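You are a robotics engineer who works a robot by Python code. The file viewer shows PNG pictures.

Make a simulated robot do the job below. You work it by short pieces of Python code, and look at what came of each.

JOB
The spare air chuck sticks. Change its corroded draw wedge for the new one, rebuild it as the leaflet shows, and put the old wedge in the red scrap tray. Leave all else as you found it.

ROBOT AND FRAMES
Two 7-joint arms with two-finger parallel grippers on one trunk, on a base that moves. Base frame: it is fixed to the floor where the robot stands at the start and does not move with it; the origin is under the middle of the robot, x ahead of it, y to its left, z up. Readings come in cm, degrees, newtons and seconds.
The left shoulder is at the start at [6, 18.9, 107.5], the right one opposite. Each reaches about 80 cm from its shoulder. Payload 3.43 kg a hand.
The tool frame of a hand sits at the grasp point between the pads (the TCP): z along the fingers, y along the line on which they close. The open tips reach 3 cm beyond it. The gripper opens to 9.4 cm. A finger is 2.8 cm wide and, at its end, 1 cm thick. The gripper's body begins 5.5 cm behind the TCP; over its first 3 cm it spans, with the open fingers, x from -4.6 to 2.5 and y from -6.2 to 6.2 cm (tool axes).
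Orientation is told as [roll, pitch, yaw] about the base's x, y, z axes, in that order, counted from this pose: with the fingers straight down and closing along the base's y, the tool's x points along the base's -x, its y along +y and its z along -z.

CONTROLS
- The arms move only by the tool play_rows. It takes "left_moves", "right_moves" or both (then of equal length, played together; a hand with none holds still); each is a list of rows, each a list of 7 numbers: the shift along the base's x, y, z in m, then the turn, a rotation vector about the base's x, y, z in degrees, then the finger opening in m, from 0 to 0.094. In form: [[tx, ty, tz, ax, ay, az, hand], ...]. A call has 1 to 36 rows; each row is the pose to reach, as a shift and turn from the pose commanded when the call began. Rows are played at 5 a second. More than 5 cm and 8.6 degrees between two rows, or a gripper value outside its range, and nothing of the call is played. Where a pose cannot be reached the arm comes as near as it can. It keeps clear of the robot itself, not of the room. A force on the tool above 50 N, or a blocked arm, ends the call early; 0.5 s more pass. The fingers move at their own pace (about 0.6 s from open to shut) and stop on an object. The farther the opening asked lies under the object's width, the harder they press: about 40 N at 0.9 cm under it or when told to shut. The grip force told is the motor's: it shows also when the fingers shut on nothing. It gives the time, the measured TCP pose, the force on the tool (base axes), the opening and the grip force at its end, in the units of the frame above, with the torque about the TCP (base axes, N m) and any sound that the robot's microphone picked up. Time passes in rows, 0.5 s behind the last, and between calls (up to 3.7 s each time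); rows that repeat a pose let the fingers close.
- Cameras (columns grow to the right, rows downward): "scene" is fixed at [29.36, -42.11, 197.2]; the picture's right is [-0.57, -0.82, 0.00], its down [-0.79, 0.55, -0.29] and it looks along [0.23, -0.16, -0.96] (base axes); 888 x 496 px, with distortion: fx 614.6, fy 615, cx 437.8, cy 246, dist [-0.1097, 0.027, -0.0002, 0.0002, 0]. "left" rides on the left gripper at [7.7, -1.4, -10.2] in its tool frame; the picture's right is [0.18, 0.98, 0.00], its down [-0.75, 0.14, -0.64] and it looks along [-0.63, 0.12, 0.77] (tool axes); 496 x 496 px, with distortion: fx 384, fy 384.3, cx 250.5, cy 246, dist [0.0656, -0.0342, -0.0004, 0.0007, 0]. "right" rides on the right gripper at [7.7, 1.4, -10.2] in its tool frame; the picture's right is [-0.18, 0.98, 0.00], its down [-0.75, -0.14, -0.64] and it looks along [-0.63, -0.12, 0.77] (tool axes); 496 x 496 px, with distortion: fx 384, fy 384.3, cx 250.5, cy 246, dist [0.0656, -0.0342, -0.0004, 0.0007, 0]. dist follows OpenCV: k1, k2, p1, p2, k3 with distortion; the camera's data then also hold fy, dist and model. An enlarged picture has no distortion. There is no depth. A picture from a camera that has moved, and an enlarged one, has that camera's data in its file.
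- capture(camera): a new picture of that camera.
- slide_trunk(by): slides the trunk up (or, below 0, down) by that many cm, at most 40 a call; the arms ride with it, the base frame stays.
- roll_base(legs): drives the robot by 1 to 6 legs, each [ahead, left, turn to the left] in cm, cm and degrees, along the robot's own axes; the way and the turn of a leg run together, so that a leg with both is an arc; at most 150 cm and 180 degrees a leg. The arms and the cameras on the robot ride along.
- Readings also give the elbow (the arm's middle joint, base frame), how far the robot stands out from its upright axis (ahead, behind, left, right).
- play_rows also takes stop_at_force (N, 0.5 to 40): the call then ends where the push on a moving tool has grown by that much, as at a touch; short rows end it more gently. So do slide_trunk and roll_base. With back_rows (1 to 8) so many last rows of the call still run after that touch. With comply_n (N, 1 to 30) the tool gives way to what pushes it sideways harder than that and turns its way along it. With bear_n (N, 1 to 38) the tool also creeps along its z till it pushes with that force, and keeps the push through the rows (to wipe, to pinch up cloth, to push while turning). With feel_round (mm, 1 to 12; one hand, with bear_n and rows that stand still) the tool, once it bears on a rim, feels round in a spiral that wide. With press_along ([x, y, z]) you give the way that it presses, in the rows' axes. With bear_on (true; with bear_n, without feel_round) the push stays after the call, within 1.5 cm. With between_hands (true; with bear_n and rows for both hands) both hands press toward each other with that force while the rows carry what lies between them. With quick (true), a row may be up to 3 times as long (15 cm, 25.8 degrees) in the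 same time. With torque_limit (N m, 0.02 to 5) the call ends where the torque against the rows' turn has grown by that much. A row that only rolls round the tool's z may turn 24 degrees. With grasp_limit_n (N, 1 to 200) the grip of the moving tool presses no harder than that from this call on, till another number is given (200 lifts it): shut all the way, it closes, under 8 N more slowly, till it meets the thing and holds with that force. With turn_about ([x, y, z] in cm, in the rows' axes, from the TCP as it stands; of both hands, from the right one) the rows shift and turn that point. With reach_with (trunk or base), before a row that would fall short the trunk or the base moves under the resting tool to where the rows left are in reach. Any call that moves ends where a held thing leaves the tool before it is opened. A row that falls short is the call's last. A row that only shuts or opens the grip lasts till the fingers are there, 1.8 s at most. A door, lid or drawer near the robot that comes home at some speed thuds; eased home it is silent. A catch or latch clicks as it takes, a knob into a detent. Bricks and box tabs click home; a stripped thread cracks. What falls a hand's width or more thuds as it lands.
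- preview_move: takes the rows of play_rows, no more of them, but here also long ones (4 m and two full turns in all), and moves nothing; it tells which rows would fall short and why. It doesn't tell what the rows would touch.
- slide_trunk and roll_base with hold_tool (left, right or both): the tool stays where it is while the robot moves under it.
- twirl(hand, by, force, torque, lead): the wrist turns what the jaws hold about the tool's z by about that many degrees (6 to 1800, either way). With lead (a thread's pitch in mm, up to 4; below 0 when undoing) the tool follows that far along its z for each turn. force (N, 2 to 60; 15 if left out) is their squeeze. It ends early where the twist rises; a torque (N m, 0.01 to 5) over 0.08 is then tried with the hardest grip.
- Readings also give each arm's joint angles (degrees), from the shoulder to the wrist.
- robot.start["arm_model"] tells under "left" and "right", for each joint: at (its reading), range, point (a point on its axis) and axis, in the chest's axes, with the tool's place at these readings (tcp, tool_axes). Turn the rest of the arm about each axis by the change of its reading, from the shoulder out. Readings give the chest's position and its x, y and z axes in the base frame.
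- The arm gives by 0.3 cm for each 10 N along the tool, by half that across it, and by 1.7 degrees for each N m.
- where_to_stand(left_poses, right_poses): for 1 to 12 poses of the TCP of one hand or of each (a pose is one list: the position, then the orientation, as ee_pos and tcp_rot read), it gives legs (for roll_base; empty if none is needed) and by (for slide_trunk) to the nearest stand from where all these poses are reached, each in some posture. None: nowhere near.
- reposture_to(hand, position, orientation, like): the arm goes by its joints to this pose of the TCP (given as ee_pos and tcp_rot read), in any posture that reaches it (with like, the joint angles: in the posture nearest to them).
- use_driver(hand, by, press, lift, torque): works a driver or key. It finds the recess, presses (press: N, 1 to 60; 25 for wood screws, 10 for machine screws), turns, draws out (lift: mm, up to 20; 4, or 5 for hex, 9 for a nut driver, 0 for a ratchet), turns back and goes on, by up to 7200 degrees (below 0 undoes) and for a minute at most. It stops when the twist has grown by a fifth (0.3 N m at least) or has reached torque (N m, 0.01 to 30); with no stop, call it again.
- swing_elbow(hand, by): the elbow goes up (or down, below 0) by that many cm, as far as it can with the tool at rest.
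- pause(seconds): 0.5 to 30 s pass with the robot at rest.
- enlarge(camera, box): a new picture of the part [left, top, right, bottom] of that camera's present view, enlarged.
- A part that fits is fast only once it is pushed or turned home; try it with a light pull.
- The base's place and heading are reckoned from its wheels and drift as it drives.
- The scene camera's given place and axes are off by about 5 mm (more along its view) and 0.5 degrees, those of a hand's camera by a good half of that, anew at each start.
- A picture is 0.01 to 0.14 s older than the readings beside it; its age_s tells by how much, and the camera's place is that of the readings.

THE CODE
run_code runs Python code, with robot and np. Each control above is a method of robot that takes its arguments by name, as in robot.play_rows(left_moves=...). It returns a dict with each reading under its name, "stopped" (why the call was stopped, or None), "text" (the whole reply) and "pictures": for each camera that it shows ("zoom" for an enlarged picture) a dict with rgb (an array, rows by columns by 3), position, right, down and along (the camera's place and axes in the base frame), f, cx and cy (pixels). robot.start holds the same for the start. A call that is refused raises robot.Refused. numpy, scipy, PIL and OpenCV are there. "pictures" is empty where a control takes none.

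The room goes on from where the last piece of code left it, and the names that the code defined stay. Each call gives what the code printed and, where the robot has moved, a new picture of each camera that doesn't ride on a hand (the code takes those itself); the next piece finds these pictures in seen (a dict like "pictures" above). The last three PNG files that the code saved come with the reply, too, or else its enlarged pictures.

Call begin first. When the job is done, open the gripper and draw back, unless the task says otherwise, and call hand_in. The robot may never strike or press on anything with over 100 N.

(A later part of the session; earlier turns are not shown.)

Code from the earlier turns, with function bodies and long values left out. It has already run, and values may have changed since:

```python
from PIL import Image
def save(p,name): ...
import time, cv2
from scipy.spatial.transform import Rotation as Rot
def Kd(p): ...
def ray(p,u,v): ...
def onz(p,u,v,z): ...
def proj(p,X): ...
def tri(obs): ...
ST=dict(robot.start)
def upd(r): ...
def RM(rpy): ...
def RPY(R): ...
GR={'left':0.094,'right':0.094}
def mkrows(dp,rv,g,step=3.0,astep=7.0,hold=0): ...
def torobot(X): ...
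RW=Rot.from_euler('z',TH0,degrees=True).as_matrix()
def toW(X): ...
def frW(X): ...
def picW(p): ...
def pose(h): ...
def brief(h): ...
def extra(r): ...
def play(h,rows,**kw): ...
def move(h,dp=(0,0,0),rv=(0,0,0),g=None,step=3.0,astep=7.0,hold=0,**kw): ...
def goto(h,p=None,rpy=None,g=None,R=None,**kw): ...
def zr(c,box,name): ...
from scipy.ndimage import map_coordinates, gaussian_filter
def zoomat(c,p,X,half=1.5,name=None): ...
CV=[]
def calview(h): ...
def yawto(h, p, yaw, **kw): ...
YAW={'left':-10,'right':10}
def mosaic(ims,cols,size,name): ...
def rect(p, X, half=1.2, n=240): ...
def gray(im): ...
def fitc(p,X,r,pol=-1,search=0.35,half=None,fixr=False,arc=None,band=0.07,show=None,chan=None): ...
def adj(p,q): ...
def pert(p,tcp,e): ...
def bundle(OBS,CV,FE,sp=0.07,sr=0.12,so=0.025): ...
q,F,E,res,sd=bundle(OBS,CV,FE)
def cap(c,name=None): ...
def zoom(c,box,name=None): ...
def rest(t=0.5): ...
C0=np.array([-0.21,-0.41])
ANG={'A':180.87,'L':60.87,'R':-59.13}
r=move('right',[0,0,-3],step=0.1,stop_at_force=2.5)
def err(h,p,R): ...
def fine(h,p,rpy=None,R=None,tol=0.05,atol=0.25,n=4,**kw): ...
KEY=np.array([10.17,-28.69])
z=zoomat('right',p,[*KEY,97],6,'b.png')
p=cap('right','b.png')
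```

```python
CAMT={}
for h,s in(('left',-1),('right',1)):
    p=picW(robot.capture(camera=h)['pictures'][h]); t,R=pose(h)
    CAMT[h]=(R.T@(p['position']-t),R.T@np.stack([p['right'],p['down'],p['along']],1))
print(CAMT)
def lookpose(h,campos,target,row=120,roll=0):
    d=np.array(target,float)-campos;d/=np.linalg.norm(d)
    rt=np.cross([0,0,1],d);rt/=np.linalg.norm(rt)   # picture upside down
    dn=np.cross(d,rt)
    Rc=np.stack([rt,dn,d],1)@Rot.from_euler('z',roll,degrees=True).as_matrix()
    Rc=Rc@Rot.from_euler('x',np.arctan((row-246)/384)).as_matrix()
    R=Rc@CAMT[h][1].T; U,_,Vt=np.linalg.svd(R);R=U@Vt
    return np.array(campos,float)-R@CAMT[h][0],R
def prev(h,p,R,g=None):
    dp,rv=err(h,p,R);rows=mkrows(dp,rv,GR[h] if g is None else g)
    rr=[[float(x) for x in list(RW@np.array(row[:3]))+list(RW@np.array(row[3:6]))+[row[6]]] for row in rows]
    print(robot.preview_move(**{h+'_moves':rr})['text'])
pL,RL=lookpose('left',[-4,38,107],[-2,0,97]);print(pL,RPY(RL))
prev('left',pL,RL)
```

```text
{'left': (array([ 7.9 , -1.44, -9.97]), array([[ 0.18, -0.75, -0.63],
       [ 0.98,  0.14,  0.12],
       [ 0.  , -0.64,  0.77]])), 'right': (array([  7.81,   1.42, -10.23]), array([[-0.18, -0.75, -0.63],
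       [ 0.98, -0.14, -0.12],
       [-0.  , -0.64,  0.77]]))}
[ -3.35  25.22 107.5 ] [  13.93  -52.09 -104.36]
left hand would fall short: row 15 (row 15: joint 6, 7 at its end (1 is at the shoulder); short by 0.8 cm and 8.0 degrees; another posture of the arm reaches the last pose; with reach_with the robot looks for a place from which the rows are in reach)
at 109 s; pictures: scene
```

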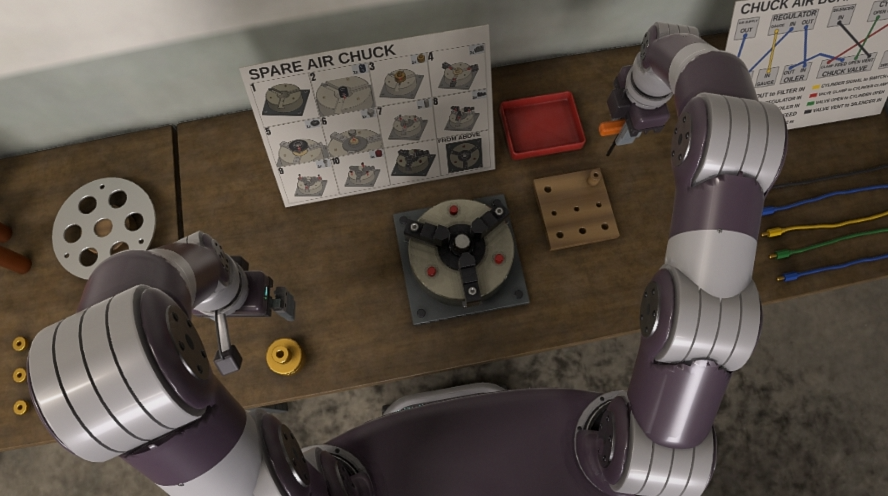

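```python
rest(1)
for h,s in(('left',-1),('right',1)):
    p=picW(robot.capture(camera=h)['pictures'][h]); t,R=pose(h)
    CAMT[h]=(R.T@(p['position']-t),R.T@np.stack([p['right'],p['down'],p['along']],1)); print(CAMT[h][0])
for cp,row in [([-10,37,107],150),([-16,34,107],130),([-4,38,109],170),([-12,34,105],160)]:
    pL,RL=lookpose('left',cp,[-2,0,97],row);print(pL,RPY(RL))
    prev('left',pL,RL)
```

```text
[ 7.89 -1.44 -9.97]
[  7.75   1.39 -10.16]
[ -7.32  24.49 106.56] [ 12.08 -48.13 -93.76]
every row is in reach
[-11.15  22.16 107.09] [ 13.09 -50.39 -84.35]
every row is in reach
[ -3.36  25.33 107.33] [  10.    -42.78 -101.47]
every row is in reach
[ -8.41  21.72 104.71] [ 12.35 -48.77 -89.78]
every row is in reach
at 110 s; pictures: scene
```

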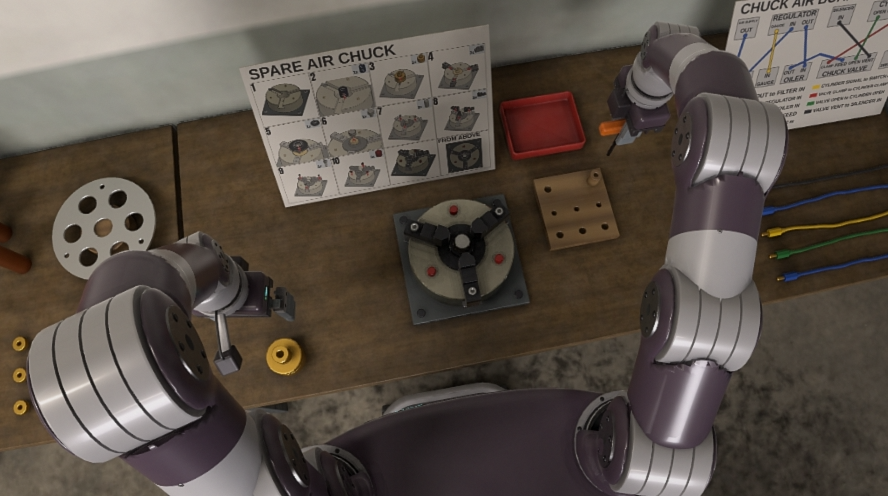

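```python
np.set_printoptions(precision=3)
Rn=None
for d in CV:
    t,R=d['pose'];p=d['full'];Rc=R.T@np.stack([p['right'],p['down'],p['along']],1)
    if Rn is None: Rn=Rc
    print(R.T@(p['position']-t),Rot.from_matrix(Rc@Rn.T).as_rotvec(degrees=True),p['age_s'])
np.set_printoptions(precision=2)
pL,RL=lookpose('left',[-10,37,107],[-2,0,97],150)
goto('left',pL,R=RL);brief('left')
move('right',[0,0,5]); goto('right',[-9,-6,115],[0,0,90.8]); rest(); brief('right')
L=cap('left');Image.fromarray(L['rgb'][::-1,::-1]).save('a.png')
```

```text
[  7.695   1.336 -10.096] [-0.  0.  0.] 0.031
[  7.726   1.251 -10.138] [-0.055 -0.115  0.171] 0.019
[  7.619   1.512 -10.12 ] [-0.152 -0.058  0.15 ] 0.033
[  7.805   1.34  -10.17 ] [-0.19  -0.016 -0.074] 0.034
[  8.055   1.226 -10.048] [-0.056 -0.096  0.066] 0.019
[  7.818   1.568 -10.14 ] [-0.166  0.009  0.071] 0.017
[  7.69    1.507 -10.155] [-0.169  0.144  0.167] 0.046
[  7.852   1.557 -10.057] [-0.207  0.043 -0.01 ] 0.046
left pos [ -7.21  24.28 106.2 ] rpy [ 12.  -47.8 -93.8] F [-1.1  0.5  0.2] M [0.01 0.   0.01] w 9.42 gf 0.1 stop None
right pos [ -9.15  -5.84 114.95] rpy [ 0.   0.1 90.8] F [ 0.7 -0.7 -1.2] M [-0.    0.03  0.01] w 2.14 gf 39.3 stop None
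at 118 s; pictures: scene, a.png
```

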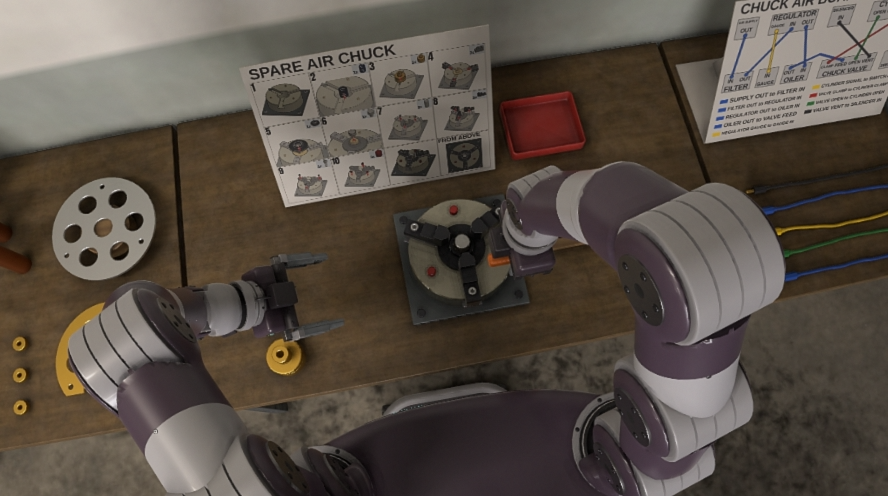

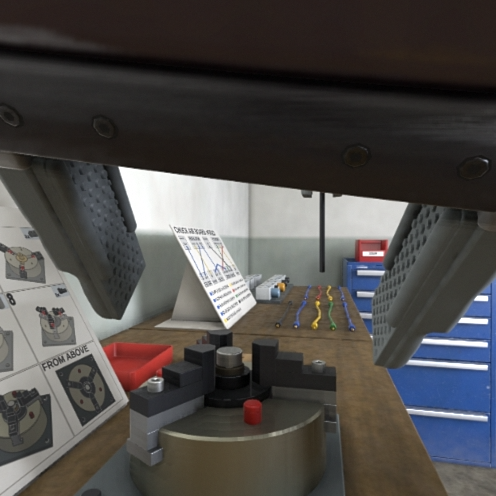

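```python
def rpose(h): return toW(ST[h+'_ee_pos']),RW.T@RM(ST[h+'_tcp_rot'])
SAMP={'right':[],'left':[]}
for d in CV:
    t,R=d['pose'];p=d['full'];SAMP['right'].append((R.T@(p['position']-t),R.T@np.stack([p['right'],p['down'],p['along']],1)))
def orth(M):
    U,_,Vt=np.linalg.svd(M);return U@Vt
def setcamt():
    M=np.diag([1.,-1,1]);Mc=np.diag([-1.,1,1])
    al=SAMP['right']+[(M@a,M@b@Mc) for a,b in SAMP['left']]
    t=np.mean([a for a,b in al],0);Rm=orth(np.mean([b for a,b in al],0))
    t=np.clip(t,[7.65,1.35,-10.25],[7.75,1.45,-10.15])
    CAMT['right']=(t,Rm);CAMT['left']=(M@t,M@Rm@Mc)
    return len(al),np.mean([a for a,b in al],0),Rm
_last={'left':None,'right':None}
def pose(h):
    p=picW(robot.capture(camera=h)['pictures'][h]);Rc=orth(np.stack([p['right'],p['down'],p['along']],1))
    key=tuple(ST[h+'_ee_pos'])
    if key!=_last[h]:
        _last[h]=key;t,R=rpose(h);s=(R.T@(p['position']-t),R.T@Rc)
        if np.abs(s[0]-CAMT[h][0]).max()<0.6: SAMP[h].append(s)
    R=Rc@CAMT[h][1].T
    return p['position']-R@CAMT[h][0],R
print(setcamt())
t0=time.time();brief('right');print(time.time()-t0, rpose('right')[0])
for i in range(4):
    move('right',[0,0.5,-1],hold=1); brief('right'); print(rpose('right')[0])
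L=cap('left');Image.fromarray(L['rgb'][::-1,::-1]).save('a.png')
def zl(X,half,name=None,c='left'):
    p=cap(c);z=zoomat(c,p,X,half)
    if name: Image.fromarray(z['rgb'][::-1,::-1]).save(name)
    return z
t,R=pose('right')
zl(t+[0,0,-6],8,'b.png')
```

```text
(8, array([  7.78,   1.41, -10.12]), array([[-0.18, -0.75, -0.63],
       [ 0.98, -0.14, -0.12],
       [-0.  , -0.64,  0.77]]))
right pos [ -9.04  -5.89 115.07] rpy [ 0.1  0.1 90.6] F [ 0.7 -0.7 -1.2] M [-0.    0.03  0.01] w 2.14 gf 39.3 stop None
1.5416254997253418 [ -9.15  -5.84 114.95]
right pos [ -9.26  -5.5  114.01] rpy [ 0.   0.1 90.7] F [-0.4  0.2 -0.6] M [0.04 0.01 0.01] w 2.14 gf 39.3 stop None
[ -9.06  -5.26 114.16]
right pos [ -8.9   -5.01 113.07] rpy [ 0.1  0.  90.7] F [ 0.4 -0.4 -1.4] M [-0.03  0.03  0.04] w 2.14 gf 39.4 stop None
[ -8.97  -4.95 113.1 ]
right pos [ -8.97  -4.3  111.91] rpy [ 0.2  0.1 90.7] F [-0.  -0.4 -1.7] M [-0.01  0.01 -0.03] w 2.14 gf 39.0 stop None
[ -8.84  -4.28 111.99]
right pos [ -9.11  -3.93 111.07] rpy [ 0.1  0.  90.7] F [-0.7  0.5 -0.5] M [0.01 0.01 0.01] w 2.14 gf 39.2 stop None
[ -8.92  -3.86 111.01]
at 121 s; pictures: scene, a.png, b.png
```

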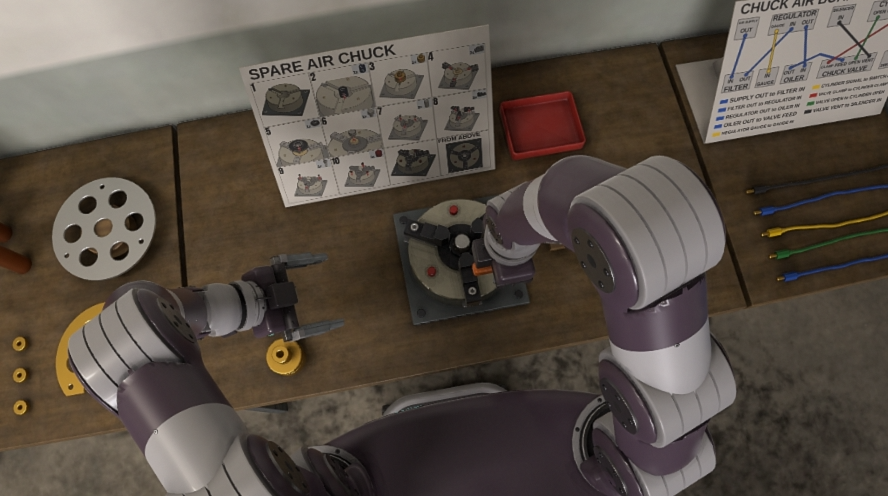

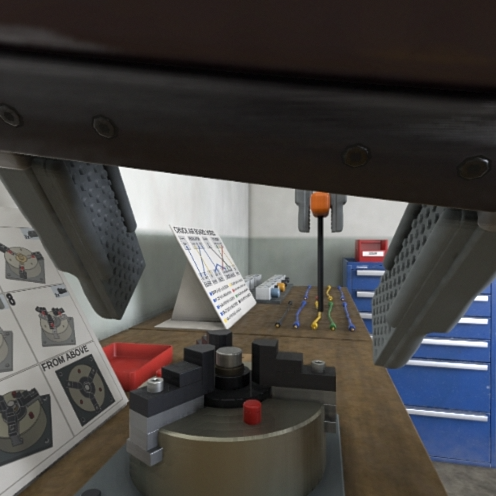

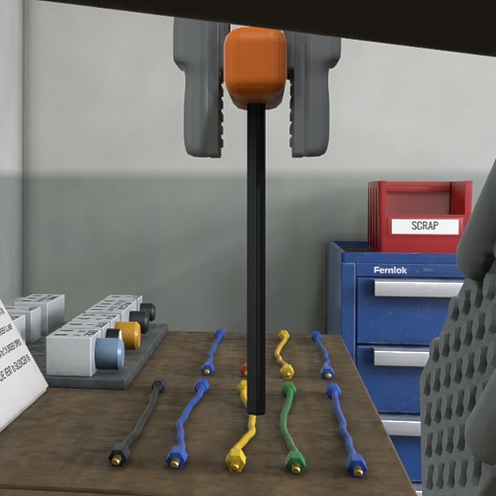

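```python
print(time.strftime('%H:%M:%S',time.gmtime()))
F={k:np.array(v) for k,v in F.items()}
np.set_printoptions(precision=3)
rows=[];cmd=np.zeros(3)
for i,d in enumerate([(0,0,0),(0.3,0,0),(0,0.3,0),(-0.3,0,0),(0,-0.3,0),(0.1,0,0),(0.1,0,0),(0,0.1,0),(0,0.1,0),(-0.2,-0.2,0)]):
    move('right',d,hold=1); cmd+=d
    if i==0: p=cap('right','a.png'); uv=proj(p,F['plug']); box=[uv[0]-45,uv[1]-45,uv[0]+45,uv[1]+45]
    z=zoom('right',box)
    far=np.degrees(np.arctan2(*(F['plug']-z['position'])[1::-1]))
    c,r_,im,sc=fitc(z,F['plug'],1.27,-1,arc=(far,100),fixr=True,search=0.5)
    true=z['position']-(c-F['plug'])
    t,R=rpose('right'); 
    rows.append(np.r_[(c-F['plug'])[:2], (t+R@CAMT['right'][0]-true)[:2], (true-cmd)[:2]])
    print(rows[-1])
print(np.std(rows,0)); Image.fromarray(im).save('b.png')
np.set_printoptions(precision=2)
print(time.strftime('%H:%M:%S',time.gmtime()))
```

```text
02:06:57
[ -0.114   0.008   0.145  -0.024 -10.342 -11.676]
[ -0.126   0.071   0.155   0.115 -10.315 -11.686]
[ -0.038   0.044   0.054   0.168 -10.229 -11.761]
[ -0.009  -0.013   0.058   0.067 -10.316 -11.732]
[ -0.061  -0.016   0.067   0.083 -10.212 -11.767]
[ -0.068  -0.012   0.059   0.105 -10.35  -11.769]
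[ -0.018  -0.031   0.067   0.115 -10.3   -11.782]
[ -0.019   0.058   0.226   0.009 -10.348 -11.861]
[ -0.083   0.003   0.175   0.146 -10.41  -11.82 ]
[ -0.106  -0.023   0.086   0.026 -10.338 -11.771]
[0.041 0.034 0.058 0.058 0.055 0.053]
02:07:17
at 127 s; pictures: scene, a.png, b.png
```

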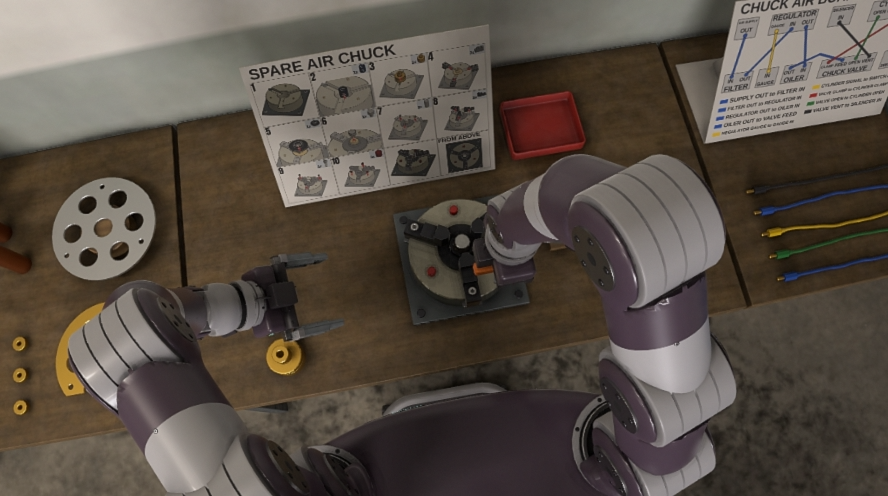

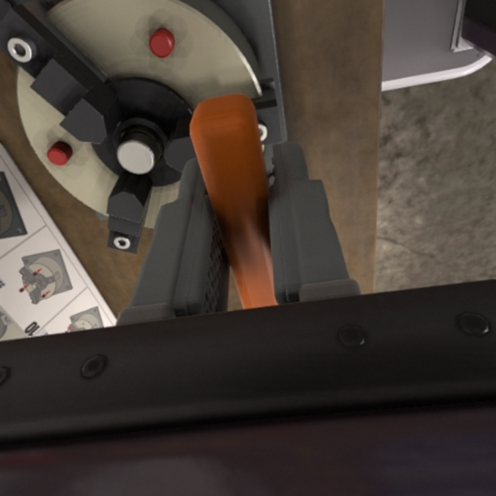

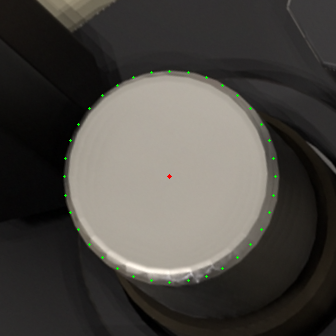

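```python
SC={k:np.array([*(C0+8.79*np.array([np.cos(np.radians(a)),np.sin(np.radians(a))])),95.56]) for k,a in ANG.items()}
print(SC)
def mark(z,pts,flip=True,col=(0,255,0)):
    im=z['rgb'].copy()
    for X in pts:
        u,v=np.round(proj(z,X)).astype(int); cv2.drawMarker(im,(int(u),int(v)),col,cv2.MARKER_CROSS,14,1)
    return im[::-1,::-1].copy() if flip else im
TIP=np.array([0,0,11.3])
ims=[];KV=[]
for yaw in (90.8,0.8,-89.2):
    yawto('right',[*SC['A'][:2],109],yaw); fine('right',[*SC['A'][:2],108.5],[0,0,yaw]); brief('right')
    t,R=pose('right'); z=zl(SC['A']+[0,0,1],2.5); KV.append((t,R,z))
    ims.append(mark(z,[SC['A'],t+R@TIP]))
mosaic(ims,3,496,'a.png')
```

```text
{'A': array([-9.  , -0.54, 95.56]), 'L': array([ 4.07,  7.27, 95.56]), 'R': array([ 4.3 , -7.95, 95.56])}
right pos [ -8.89  -0.6  108.54] rpy [ 0.1  0.  90.7] F [-0.1 -0.2 -1.6] M [-0.04  0.01  0.02] w 2.14 gf 39.8 stop None
right pos [ -9.14  -0.57 108.67] rpy [-0.4  0.   0.6] F [-0.   0.3 -1.7] M [0.03 0.   0.01] w 2.14 gf 39.1 stop None
right pos [ -8.91  -0.62 108.45] rpy [  0.    0.1 -89.2] F [ 0.8  0.  -0.7] M [-0.04  0.   -0.03] w 2.14 gf 39.5 stop None
at 141 s; pictures: scene, a.png
```

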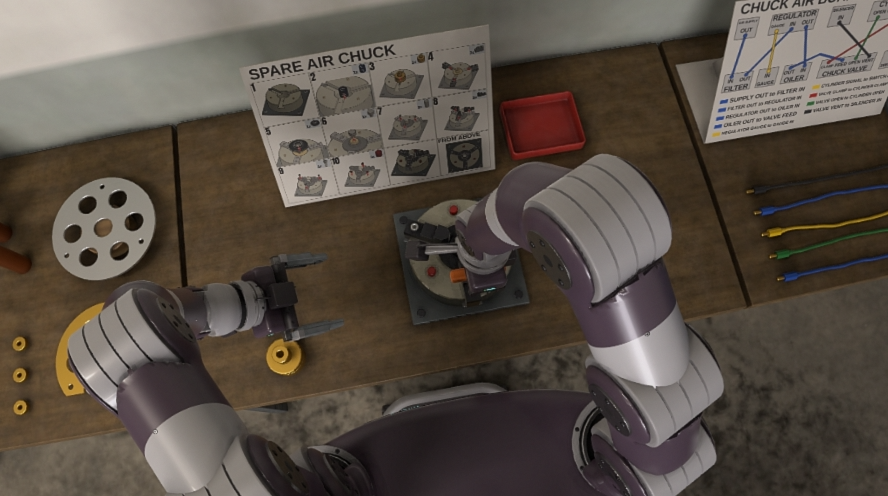

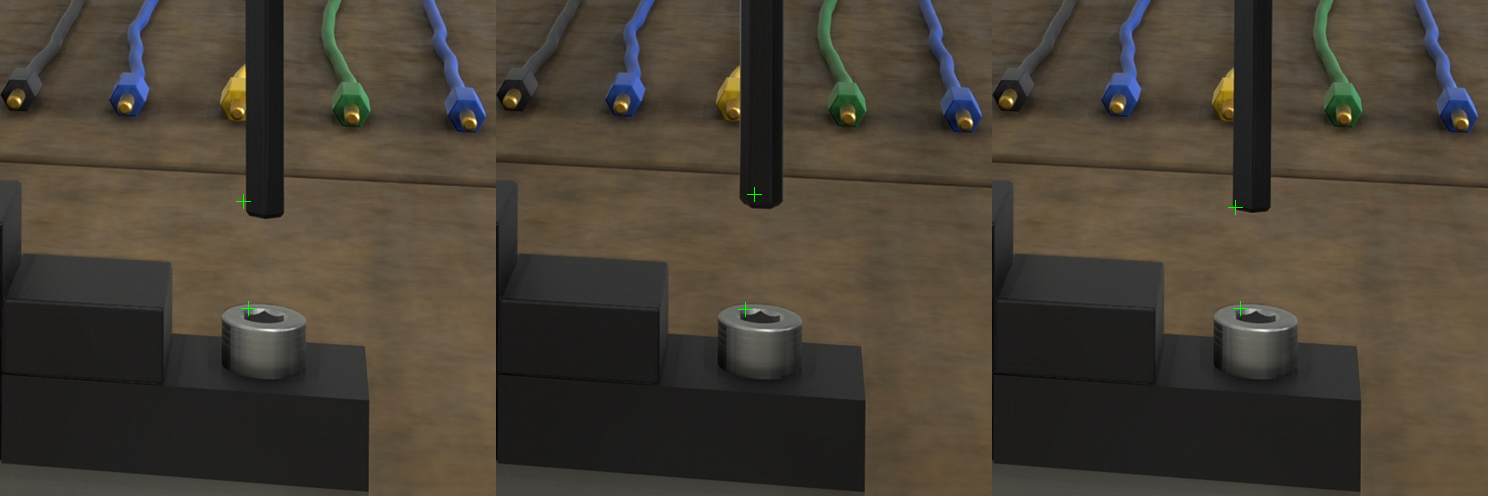

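```python
TIP=np.array([0,0,11.28])
def fine(h,p,rpy=None,R=None,tol=0.07,atol=0.3,n=3,**kw):
    R=RM(rpy) if R is None else R
    for i in range(n):
        dp,rv=err(h,p,R)
        if np.abs(dp).max()<tol and np.abs(rv).max()<atol: break
        k=1.0 if np.abs(dp).max()>0.3 or np.abs(rv).max()>1 else 0.7
        r=move(h,dp*k,rv*k,hold=1,**kw)
        if r['stopped']: break
yawto('right',[*SC['A'][:2],108.5],30.8); fine('right',[*SC['A'][:2],107.45],[0,0,30.8]); brief('right')
t0=time.time()
r=upd(robot.use_driver(hand='right',by=-720,press=10,lift=5)); extra(r); brief('right'); print(time.time()-t0, ST['right_joint angles'], ST['clock'])
zl(SC['A']+[0,0,0.5],2.5,'a.png'); cap('right','b.png')
```

```text
right pos [ -8.87  -0.51 107.41] rpy [ 0.1 -0.1 30.9] F [-0.5 -0.2 -0.4] M [-0.02  0.02 -0.03] w 2.14 gf 39.0 stop None
  >> turned: -697.0
right pos [ -9.13  -0.56 107.22] rpy [ -0.    1.2 157.7] F [-0.3  0.5 -1.5] M [-0.    0.03  0.02] w 2.14 gf 39.3 stop None
76.90893840789795 [-25.2, 20.7, 25.9, 118.6, -3.3, 14.0, -129.8] 211.2
at 211 s; pictures: scene, a.png, b.png
```

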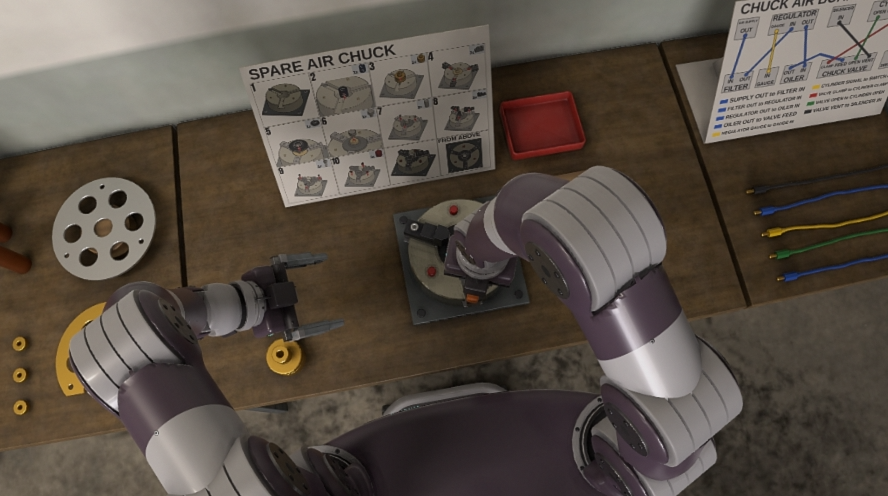

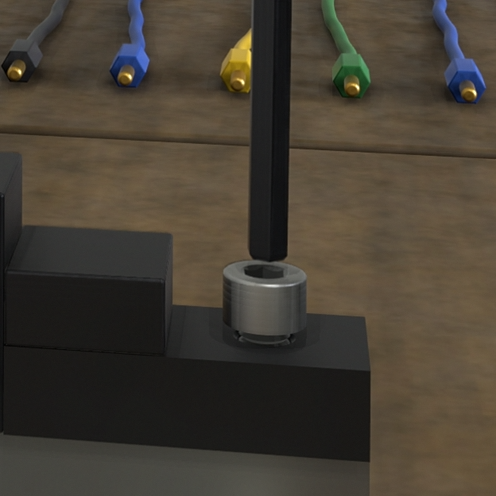

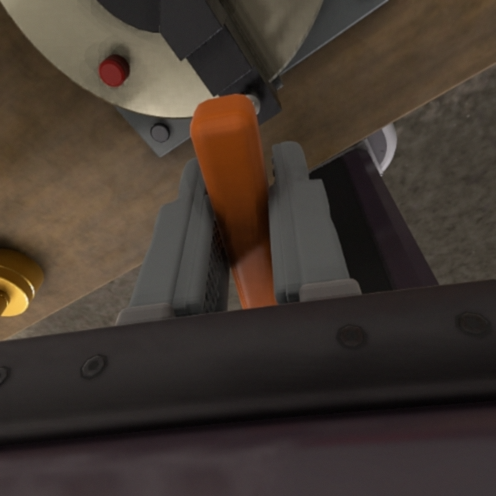

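```python
TURN={'A':-697,'L':0,'R':0}
def headz(k): return SC[k][2]+min(-TURN[k]/360*0.125,1.2)
def drive(k,by,yaw=None,hz=None,**kw):
    t,R=pose('right'); y=RPY(R)[2]; j7=ST['right_joint angles'][6]
    hz=headz(k) if hz is None else hz
    far=np.hypot(*(t[:2]-SC[k][:2]))>1.0
    yaw=30.8 if yaw is None else yaw
    YAW['right']=y+360*round((20-j7-y)/360)
    move('right',[0,0,max(0.3,(110.5 if far else hz+11.28+1.0)-t[2])])
    yawto('right',[*SC[k][:2],110.5 if far else hz+11.28+1.0],yaw)
    fine('right',[*SC[k][:2],hz+11.28+0.6],[0,0,yaw])
    r=upd(robot.use_driver(hand='right',by=by,press=10,lift=5,**kw)); extra(r); brief('right')
    TURN[k]+=r.get('turned',0); print(k,TURN[k],ST['clock'])
    return r
ims=[]
for i in range(2):
    r=drive('A',-1080)
    ims.append(mark(zl(SC['A']+[0,0,0.5],2.5),[]))
mosaic(ims,2,496,'a.png')
```

```text
>> turned: -171.0
right pos [ -9.2   -0.52 107.27] rpy [  0.3   1.5 156.6] F [ 0.5 -0.6 -0.1] M [-0.    0.01 -0.02] w 2.14 gf 39.2 stop None
A -868.0 267.7
  >> turned: 0.0
  >> stopped: the bit has found no recess
right pos [ -8.63  -0.27 107.23] rpy [ 0.   0.7 -1.2] F [ 0.2 -0.1 -0.7] M [-0.02  0.01  0.02] w 2.14 gf 38.7 stop the bit has found no recess
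A -868.0 337.1
at 337 s; pictures: scene, a.png
```

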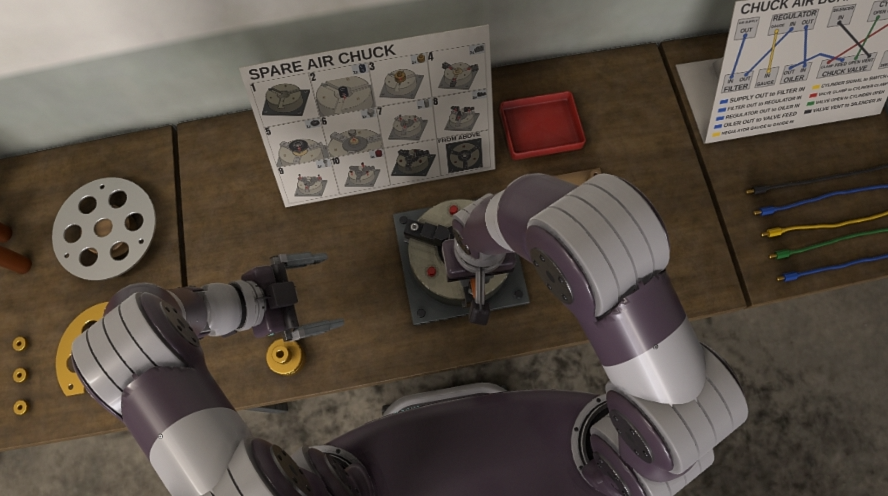

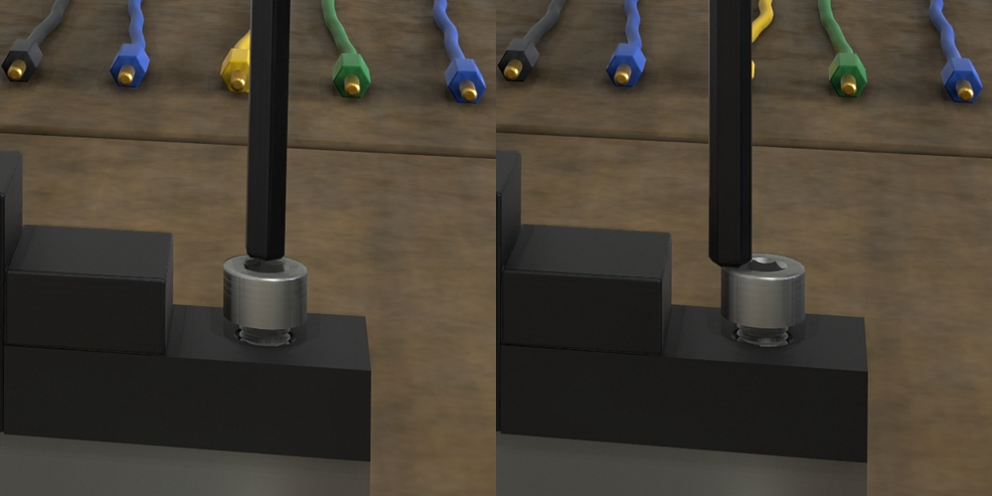

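```python
def hexang(z,X):
    c,r_,im,sc=fitc(z,X,0.635,-1,fixr=True,search=0.3)
    n=200;half=0.6;s=2*half/n
    im=rect(z,c,half,n);g=gaussian_filter(gray(im),1.0);gy,gx=np.gradient(g)
    U,Vv=np.meshgrid(-(np.arange(n)-(n-1)/2)*s,-(np.arange(n)-(n-1)/2)*s,indexing='ij')
    gu,gv=-gy,-gx;best=[]
    for a in np.arange(0,60,1.0):
        bb=0
        for ap in(0.29,0.30,0.31,0.32,0.33):
            tot=0
            for k in range(6):
                t=np.radians(a+60*k);nn=np.array([np.cos(t),np.sin(t)]);tt=np.array([-nn[1],nn[0]])
                P=ap*nn+np.linspace(-.14,.14,15)[:,None]*tt
                ij=[(n-1)/2-P[:,0]/s,(n-1)/2-P[:,1]/s]
                tot+=np.abs((map_coordinates(gu,ij,order=1)*nn[0]+map_coordinates(gv,ij,order=1)*nn[1]).mean())
            bb=max(bb,tot)
        best.append(bb)
    a=float(np.argmax(best))
    pts=[(int((n-1)/2-0.36*np.sin(np.radians(a+30+60*k))/s),int((n-1)/2-0.36*np.cos(np.radians(a+30+60*k))/s)) for k in range(6)]
    im=im.copy()
    for q_ in pts: cv2.circle(im,q_,2,(0,255,0),-1)
    return c,a,im
move('right',[0,0,2])
YAW['right']=0
goto('right',SC['A']+[3.5,0,14.5],[0,0,0]); brief('right')
p=cap('right','a.png'); X=np.r_[SC['A'][:2],headz('A')]; z=zoomat('right',p,X,1.2)
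c,a,im=hexang(z,X);print(c,a); Image.fromarray(im).resize((400,400)).save('b.png')
```

```text
right pos [ -5.52  -0.32 110.17] rpy [-0.   0.1 -0.3] F [-0.3 -0.3  0.1] M [ 0.01 -0.02  0.  ] w 2.14 gf 38.9 stop None
[-9.06 -0.38 95.86] 24.0
at 339 s; pictures: scene, a.png, b.png
```

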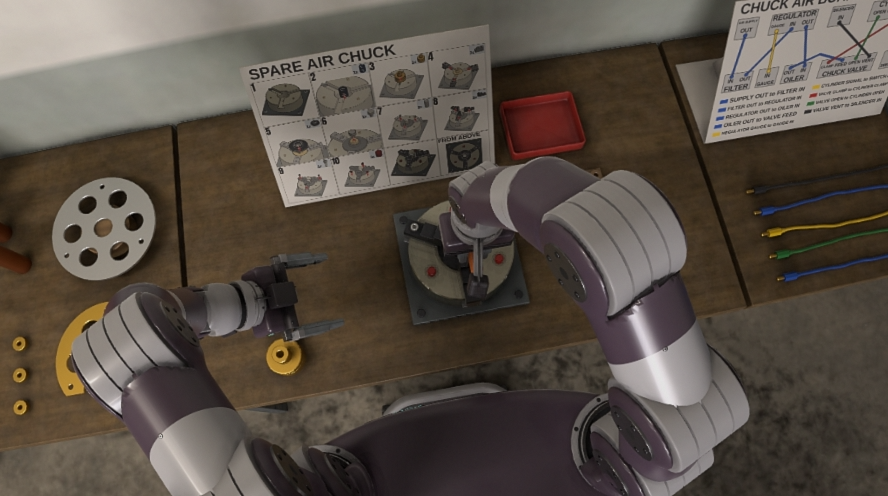

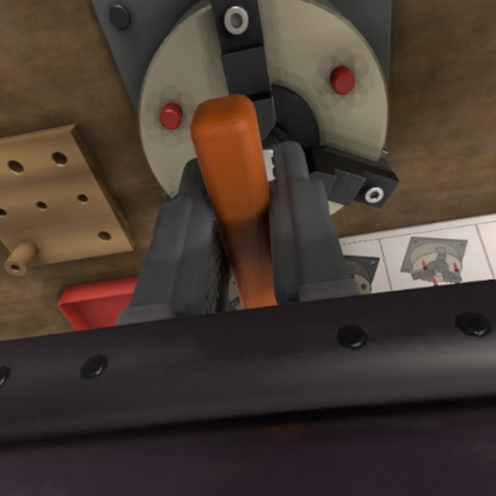

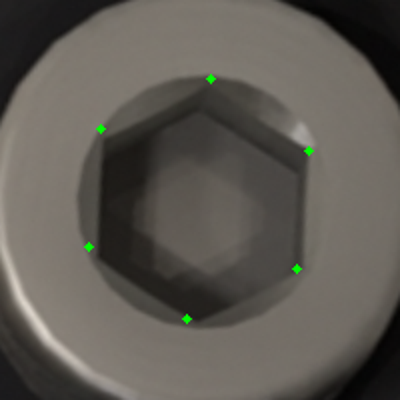

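```python
def loc(h,X,r,pol=-1,half=None,far=True,p=None,**kw):
    p=p or cap(h); z=zoomat(h,p,X,half or r+0.7)
    if z is None: return None,None
    arc=(np.degrees(np.arctan2(*(np.array(X)-z['position'])[1::-1])),100) if far else None
    c,r_,im,sc=fitc(z,X,r,pol,arc=arc,fixr=True,**kw); return c,im
print('L',loc('right',SC['L'],0.635,p=p)[0]-SC['L'],'A',loc('right',X,0.635,p=p)[0]-X)
def fastyaw(h,dyaw,dz=0,**kw):
    n=int(np.ceil(abs(dyaw)/kw.pop('astep',20)))
    return play(h,[[0,0,dz/100*(i+1)/n,0,0,dyaw*(i+1)/n,GR[h]] for i in range(n)],**kw)
hz=headz('A')
yawto('right',[*SC['A'][:2],hz+11.28+1.0],-122.3); fine('right',[*SC['A'][:2],hz+11.28+0.3],[0,0,-122.3]); brief('right'); print(ST['right_joint angles'])
i0=mark(zl(SC['A']+[0,0,0.5],2.5),[])
move('right',[0,0,-0.9],step=0.05,stop_at_force=4); brief('right')
i1=mark(zl(SC['A']+[0,0,0.5],2.5),[])
mosaic([i0,i1],2,496,'a.png')
print(hz+11.28)
```

```text
L [0.01 0.12 0.  ] A [-0.06  0.14  0.  ]
right pos [ -9.14  -0.45 107.49] rpy [  -0.1    0.2 -122.2] F [0.1 0.4 0.3] M [-0.    0.01 -0.01] w 2.14 gf 39.7 stop None
[-24.7, 15.5, 32.3, 114.0, 0.3, 18.0, 146.1]
  >> stopped in row 10 (right hand): the force on the tool changed by as much as was asked; the commanded pose now lies on the row's line, as far along as the tool got
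right pos [ -9.11  -0.55 107.12] rpy [  -0.1    0.  -122.2] F [ 0.   0.  -1.2] M [ 0.02 -0.02  0.01] w 2.14 gf 39.1 stop stopped in row 10 (right hand): the force on the tool changed by as much as was asked; the commanded pose now lies on the row's line, as far along as the tool got
107.1413888888889
at 347 s; pictures: scene, a.png
```

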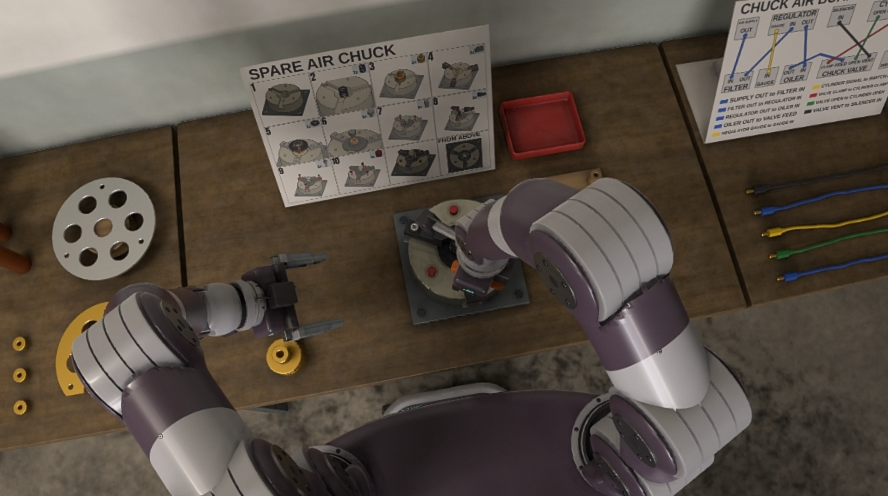

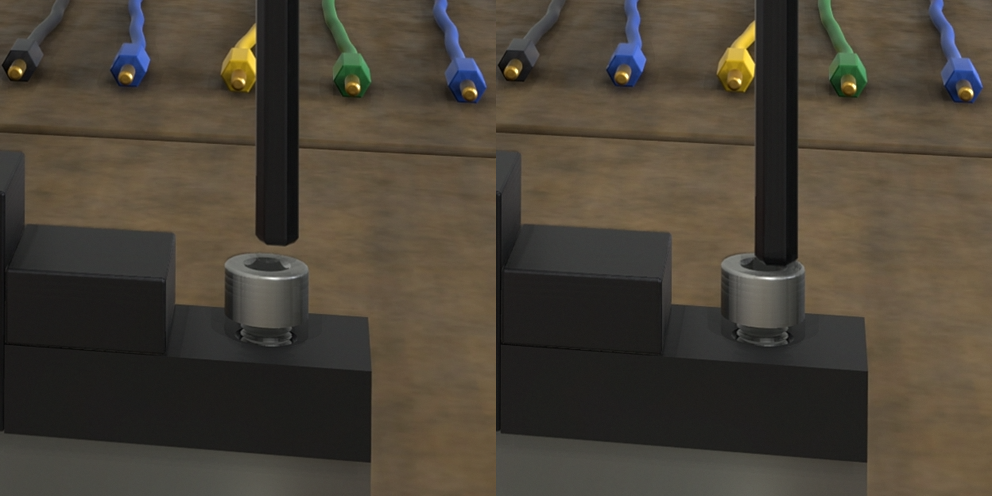

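```python
move('right',[0,0,0.15]); move('right',[0.18,0,0],hold=1); brief('right')
i0=mark(zl(SC['A']+[0,0,0.5],2.5),[])
t0=ST['clock']
r=play('right',[[0,0,0,0,0,0,0.0]]*3,bear_n=8,feel_round=3); brief('right'); print(ST['clock']-t0, [k for k in r if not k.startswith(('left','right'))])
i1=mark(zl(SC['A']+[0,0,0.5],2.5),[])
mosaic([i0,i1],2,496,'a.png')
```

```text
right pos [ -9.06  -0.53 107.46] rpy [  -0.1    0.1 -122.2] F [ 0.2 -0.4 -0.4] M [-0.01  0.04  0.  ] w 2.14 gf 39.0 stop None
  >> the right tool went since the first touch: [0.52, 0.2, -0.5]
  >> stopped in row 3 (right hand): it sank and bears again, or is held from two sides; the commanded pose is now the measured one
right pos [ -8.51  -0.22 106.63] rpy [  -0.2   -0.9 -122.3] F [-0.8  0.3 -0.7] M [0.04 0.1  0.05] w 2.14 gf 39.2 stop stopped in row 3 (right hand): it sank and bears again, or is held from two sides; the commanded pose is now the measured one
8.399999999999977 ['stopped', 'text', 'clock', 'the right tool went since the first touch', 'trunk travel left (down, up)', 'robot x, y, heading', 'stands out', 'chest position', 'chest axes', 'stopped in row 3 (right hand)', 'pictures']
at 357 s; pictures: scene, a.png
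```

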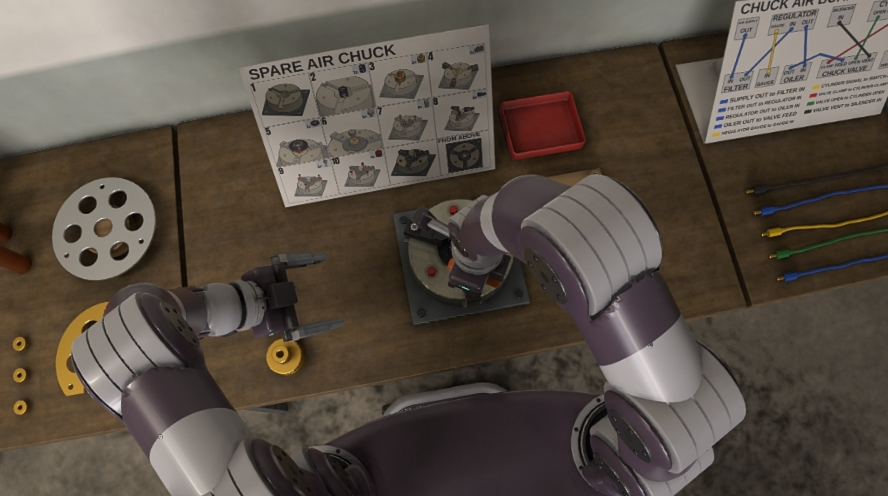

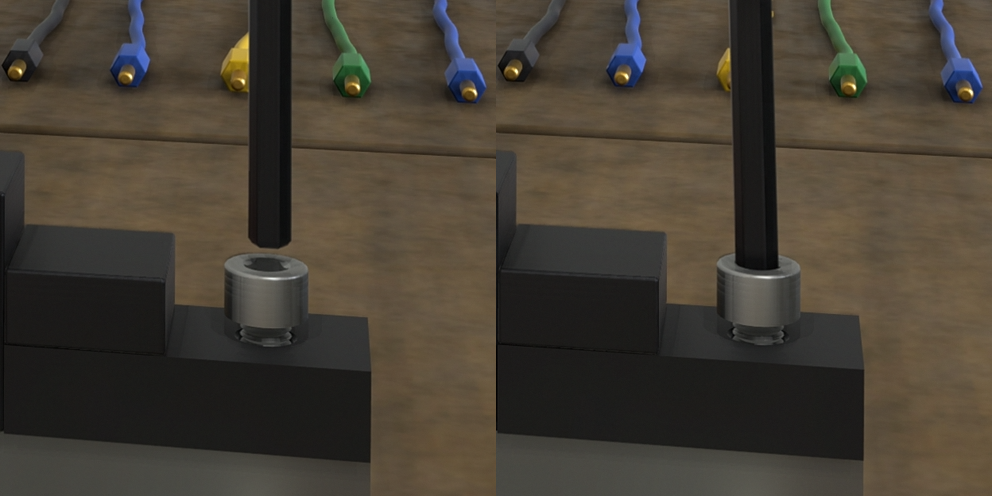

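```python
fine('right',[-8.97,-0.5,106.7],[0,0,-122.3]); brief('right')
i0=mark(zl(SC['A']+[0,0,1.5],4),[])
ims=[i0]
for i in range(3):
    r=fastyaw('right',100,dz=0.035,astep=15,torque_limit=1.5); brief('right')
    ims.append(mark(zl(SC['A']+[0,0,1.5],4),[]))
mosaic(ims,4,380,'a.png'); cap('right','b.png')
```

```text
right pos [ -8.91  -0.55 106.67] rpy [  -0.1   -0.  -122.2] F [1.5 2.5 1.1] M [ 0.29 -0.26  0.01] w 2.14 gf 39.3 stop None
right pos [ -9.02  -0.45 106.67] rpy [  0.2  -0.7 -22.3] F [ 0.7  1.6 -1. ] M [ 0.23 -0.07  0.01] w 2.14 gf 39.2 stop None
right pos [ -9.08  -0.68 106.84] rpy [-0.5 -1.  77.6] F [ 1.3  1.1 -0.2] M [ 0.17 -0.2  -0.01] w 2.14 gf 38.8 stop None
right pos [ -9.21  -0.58 106.88] rpy [ -0.2  -0.5 177.7] F [ 0.9  0.1 -0.8] M [-0.02 -0.12 -0.02] w 2.14 gf 39.3 stop None
at 364 s; pictures: scene, a.png, b.png
```

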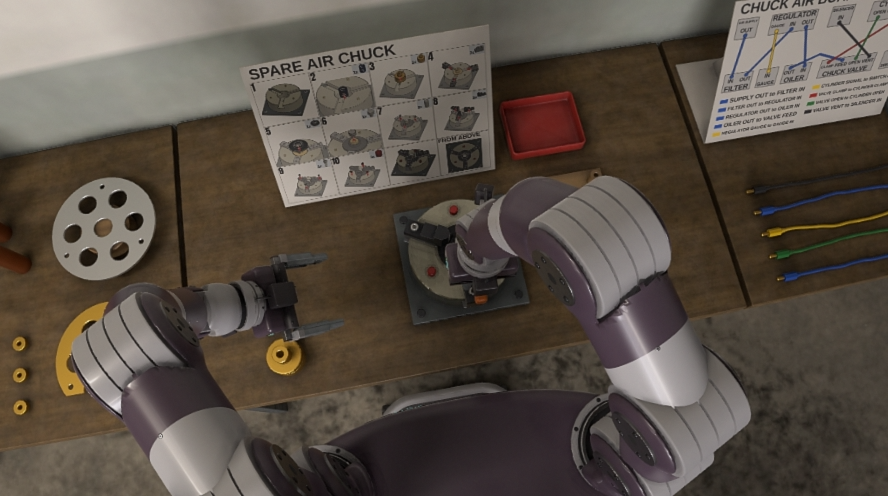

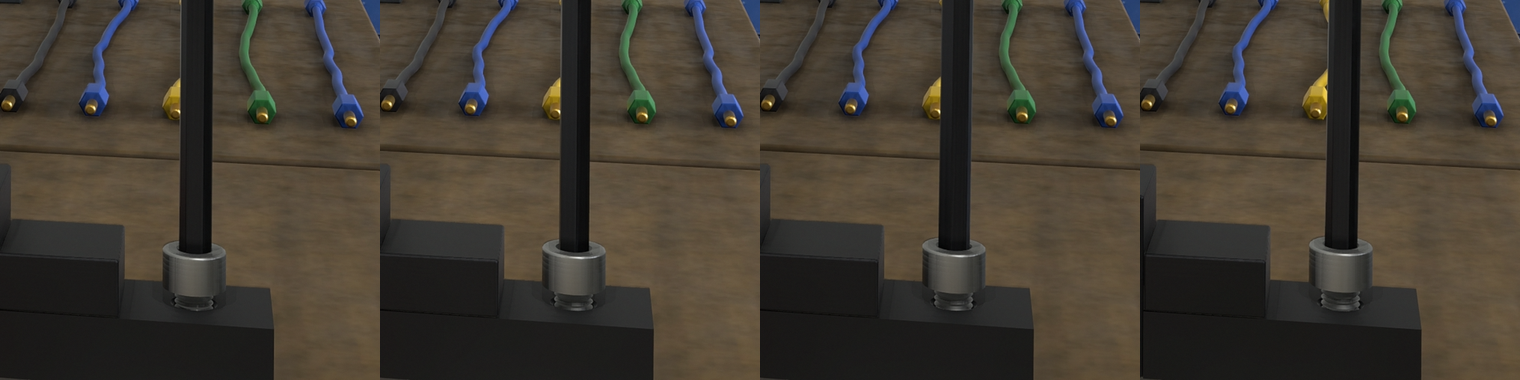

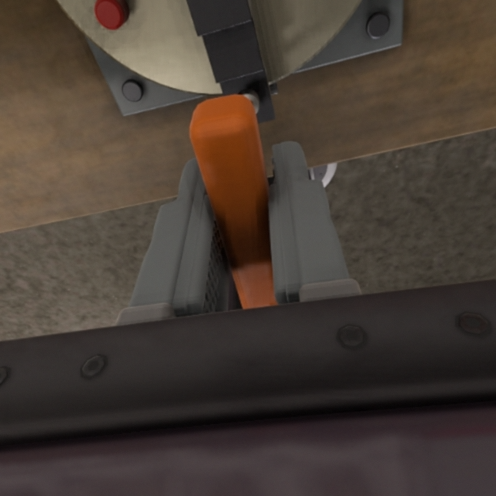

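```python
def wrench(h,t=0.6):
    rest(t); return RW.T@np.array(ST[h+'_force']),RW.T@np.array(ST[h+'_moment'])
def tipforce():
    f,m=wrench('right'); return np.array([-m[1],m[0]])/0.113,f
def centre(n=2):
    for i in range(n):
        ft,f=tipforce()
        if np.abs(ft).max()<0.35: break
        move('right',[*(np.clip(ft/18,-0.15,0.15)),0],hold=1)
    return ft
print(centre(3)); brief('right'); print(tipforce())
tin,Rin=pose('right')
move('right',[0,0,0.8],step=0.3); brief('right')
i0=mark(zl(SC['A']+[0,0,1],2.5),[])
fastyaw('right',-303,astep=22); brief('right')
i1=mark(zl(SC['A']+[0,0,1],2.5),[])
move('right',[0,0,-0.9],step=0.05,stop_at_force=3.5); brief('right')
i2=mark(zl(SC['A']+[0,0,1],2.5),[])
mosaic([i0,i1,i2],3,496,'a.png')
```

```text
[ 0.4  -0.02]
right pos [ -9.04  -0.63 106.97] rpy [ -0.2  -0.6 177.5] F [0.4 0.2 0.5] M [ 0.03 -0.09 -0.03] w 2.14 gf 38.9 stop None
(array([ 0.71, -0.07]), array([ 0.82,  0.37, -1.6 ]))
right pos [ -8.98  -0.64 107.69] rpy [ -0.1  -0.7 177.6] F [0.  0.2 0. ] M [ 0.01  0.01 -0.02] w 2.14 gf 39.0 stop None
right pos [ -9.08  -0.63 107.65] rpy [  -0.3   -0.8 -125.2] F [-0.9  0.6 -0.8] M [0.01 0.03 0.02] w 2.14 gf 39.2 stop None
right pos [ -8.91  -0.55 106.78] rpy [  -0.3   -0.8 -125.2] F [-0.7  0.6  1.1] M [0.06 0.07 0.03] w 2.14 gf 39.6 stop None
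at 376 s; pictures: scene, a.png
```

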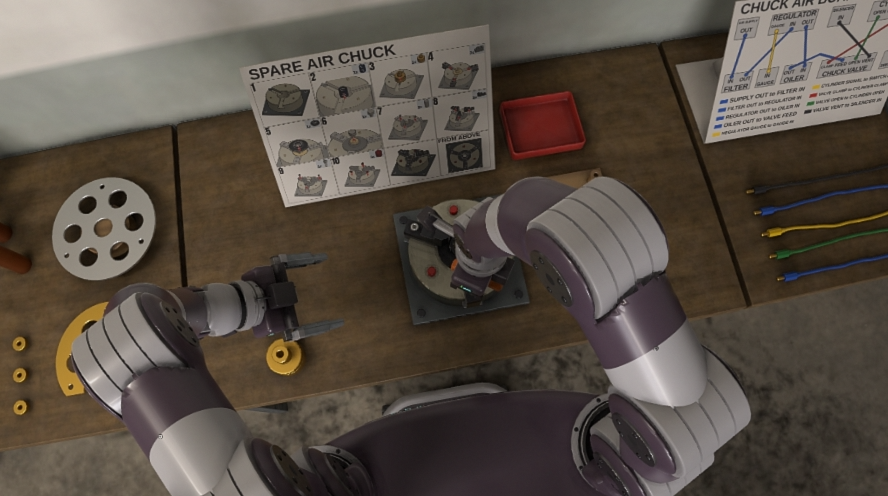

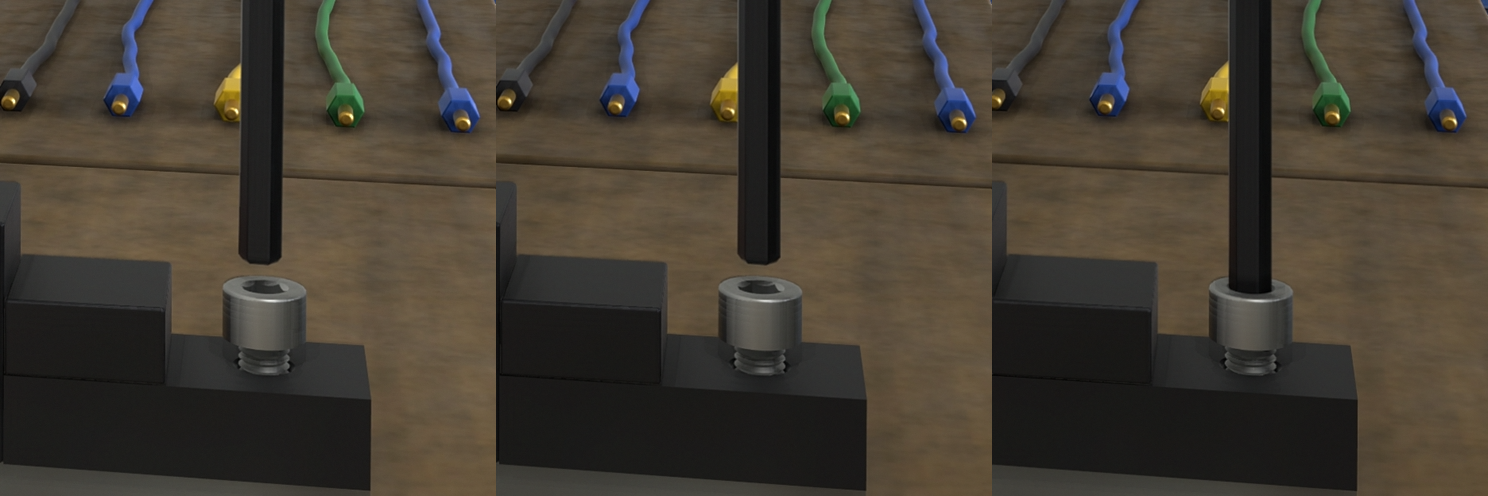

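```python
def seat(ztouch,maxf=3.5):
    """bring the key down into the socket; ztouch = TCP height at which the tip meets the head's top"""
    offs=[(0,0,0),(0.1,0,0),(-0.1,0,0),(0,0.1,0),(0,-0.1,0),(0,0,5),(0,0,-5),(0.1,0.1,0),(-0.1,0.1,0),(-0.1,-0.1,0),(0.1,-0.1,0)]
    cur=np.zeros(3)
    for i,o in enumerate(offs):
        o=np.array(o,float);d=o-cur;cur=o
        if i:
            z=rpose('right')[0][2]
            move('right',[0,0,ztouch+0.25-z]); move('right',[d[0],d[1],0],[0,0,d[2]],hold=1)
        z=rpose('right')[0][2]
        r=robot_quiet(lambda:move('right',[0,0,ztouch-0.47-z],step=0.05,stop_at_force=maxf))
        z=pose('right')[0][2]
        if z<ztouch-0.25: return i,z,cur
    return None,z,cur
import io,contextlib
def robot_quiet(f):
    with contextlib.redirect_stdout(io.StringIO()): return f()
def stroke(k,sgn=-1,amt=303):
    """sgn -1 undoes; key sits in the socket at the start"""
    r=fastyaw('right',-sgn*amt,dz=-sgn*300/360*0.125,astep=15,torque_limit=1.0)
    if r['stopped']: return r
    TURN[k]+=sgn*300
    centre(2)
    move('right',[0,0,0.8],step=0.3)
    fastyaw('right',sgn*amt,astep=22)
    return r
TURN['A']=-868-300
ims=[]
for i in range(3):
    r=stroke('A'); 
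    if r['stopped']: break
    ims.append(mark(zl(SC['A']+[0,0,1],2.5),[]))
    s=seat(headz('A')+11.28); print(TURN['A'],headz('A')+11.28,s); brief('right')
    if s[0] is None: break
mosaic(ims,3,496,'a.png')
```

```text
-1468 107.34972222222223 (3, np.float64(106.88104832291185), array([0. , 0.1, 0. ]))
right pos [ -9.18  -0.49 106.88] rpy [  -0.3   -0.6 -125.5] F [ 1.4 -0.2  0.9] M [ 0.03 -0.13 -0.01] w 2.14 gf 39.0 stop None
-1768 107.4538888888889 (0, np.float64(106.89768880891191), array([0., 0., 0.]))
right pos [ -8.97  -0.41 106.9 ] rpy [  -0.3   -0.7 -125.1] F [0.9 0.2 0.3] M [ 0.01  0.02 -0.02] w 2.14 gf 38.8 stop None
-2068 107.55805555555555 (0, np.float64(107.0377346542621), array([0., 0., 0.]))
right pos [ -8.92  -0.54 107.04] rpy [  -0.4   -0.7 -125.2] F [ 0.6 -0.2 -0.6] M [-0.01 -0.04 -0.01] w 2.14 gf 38.9 stop None
at 430 s; pictures: scene, a.png
```

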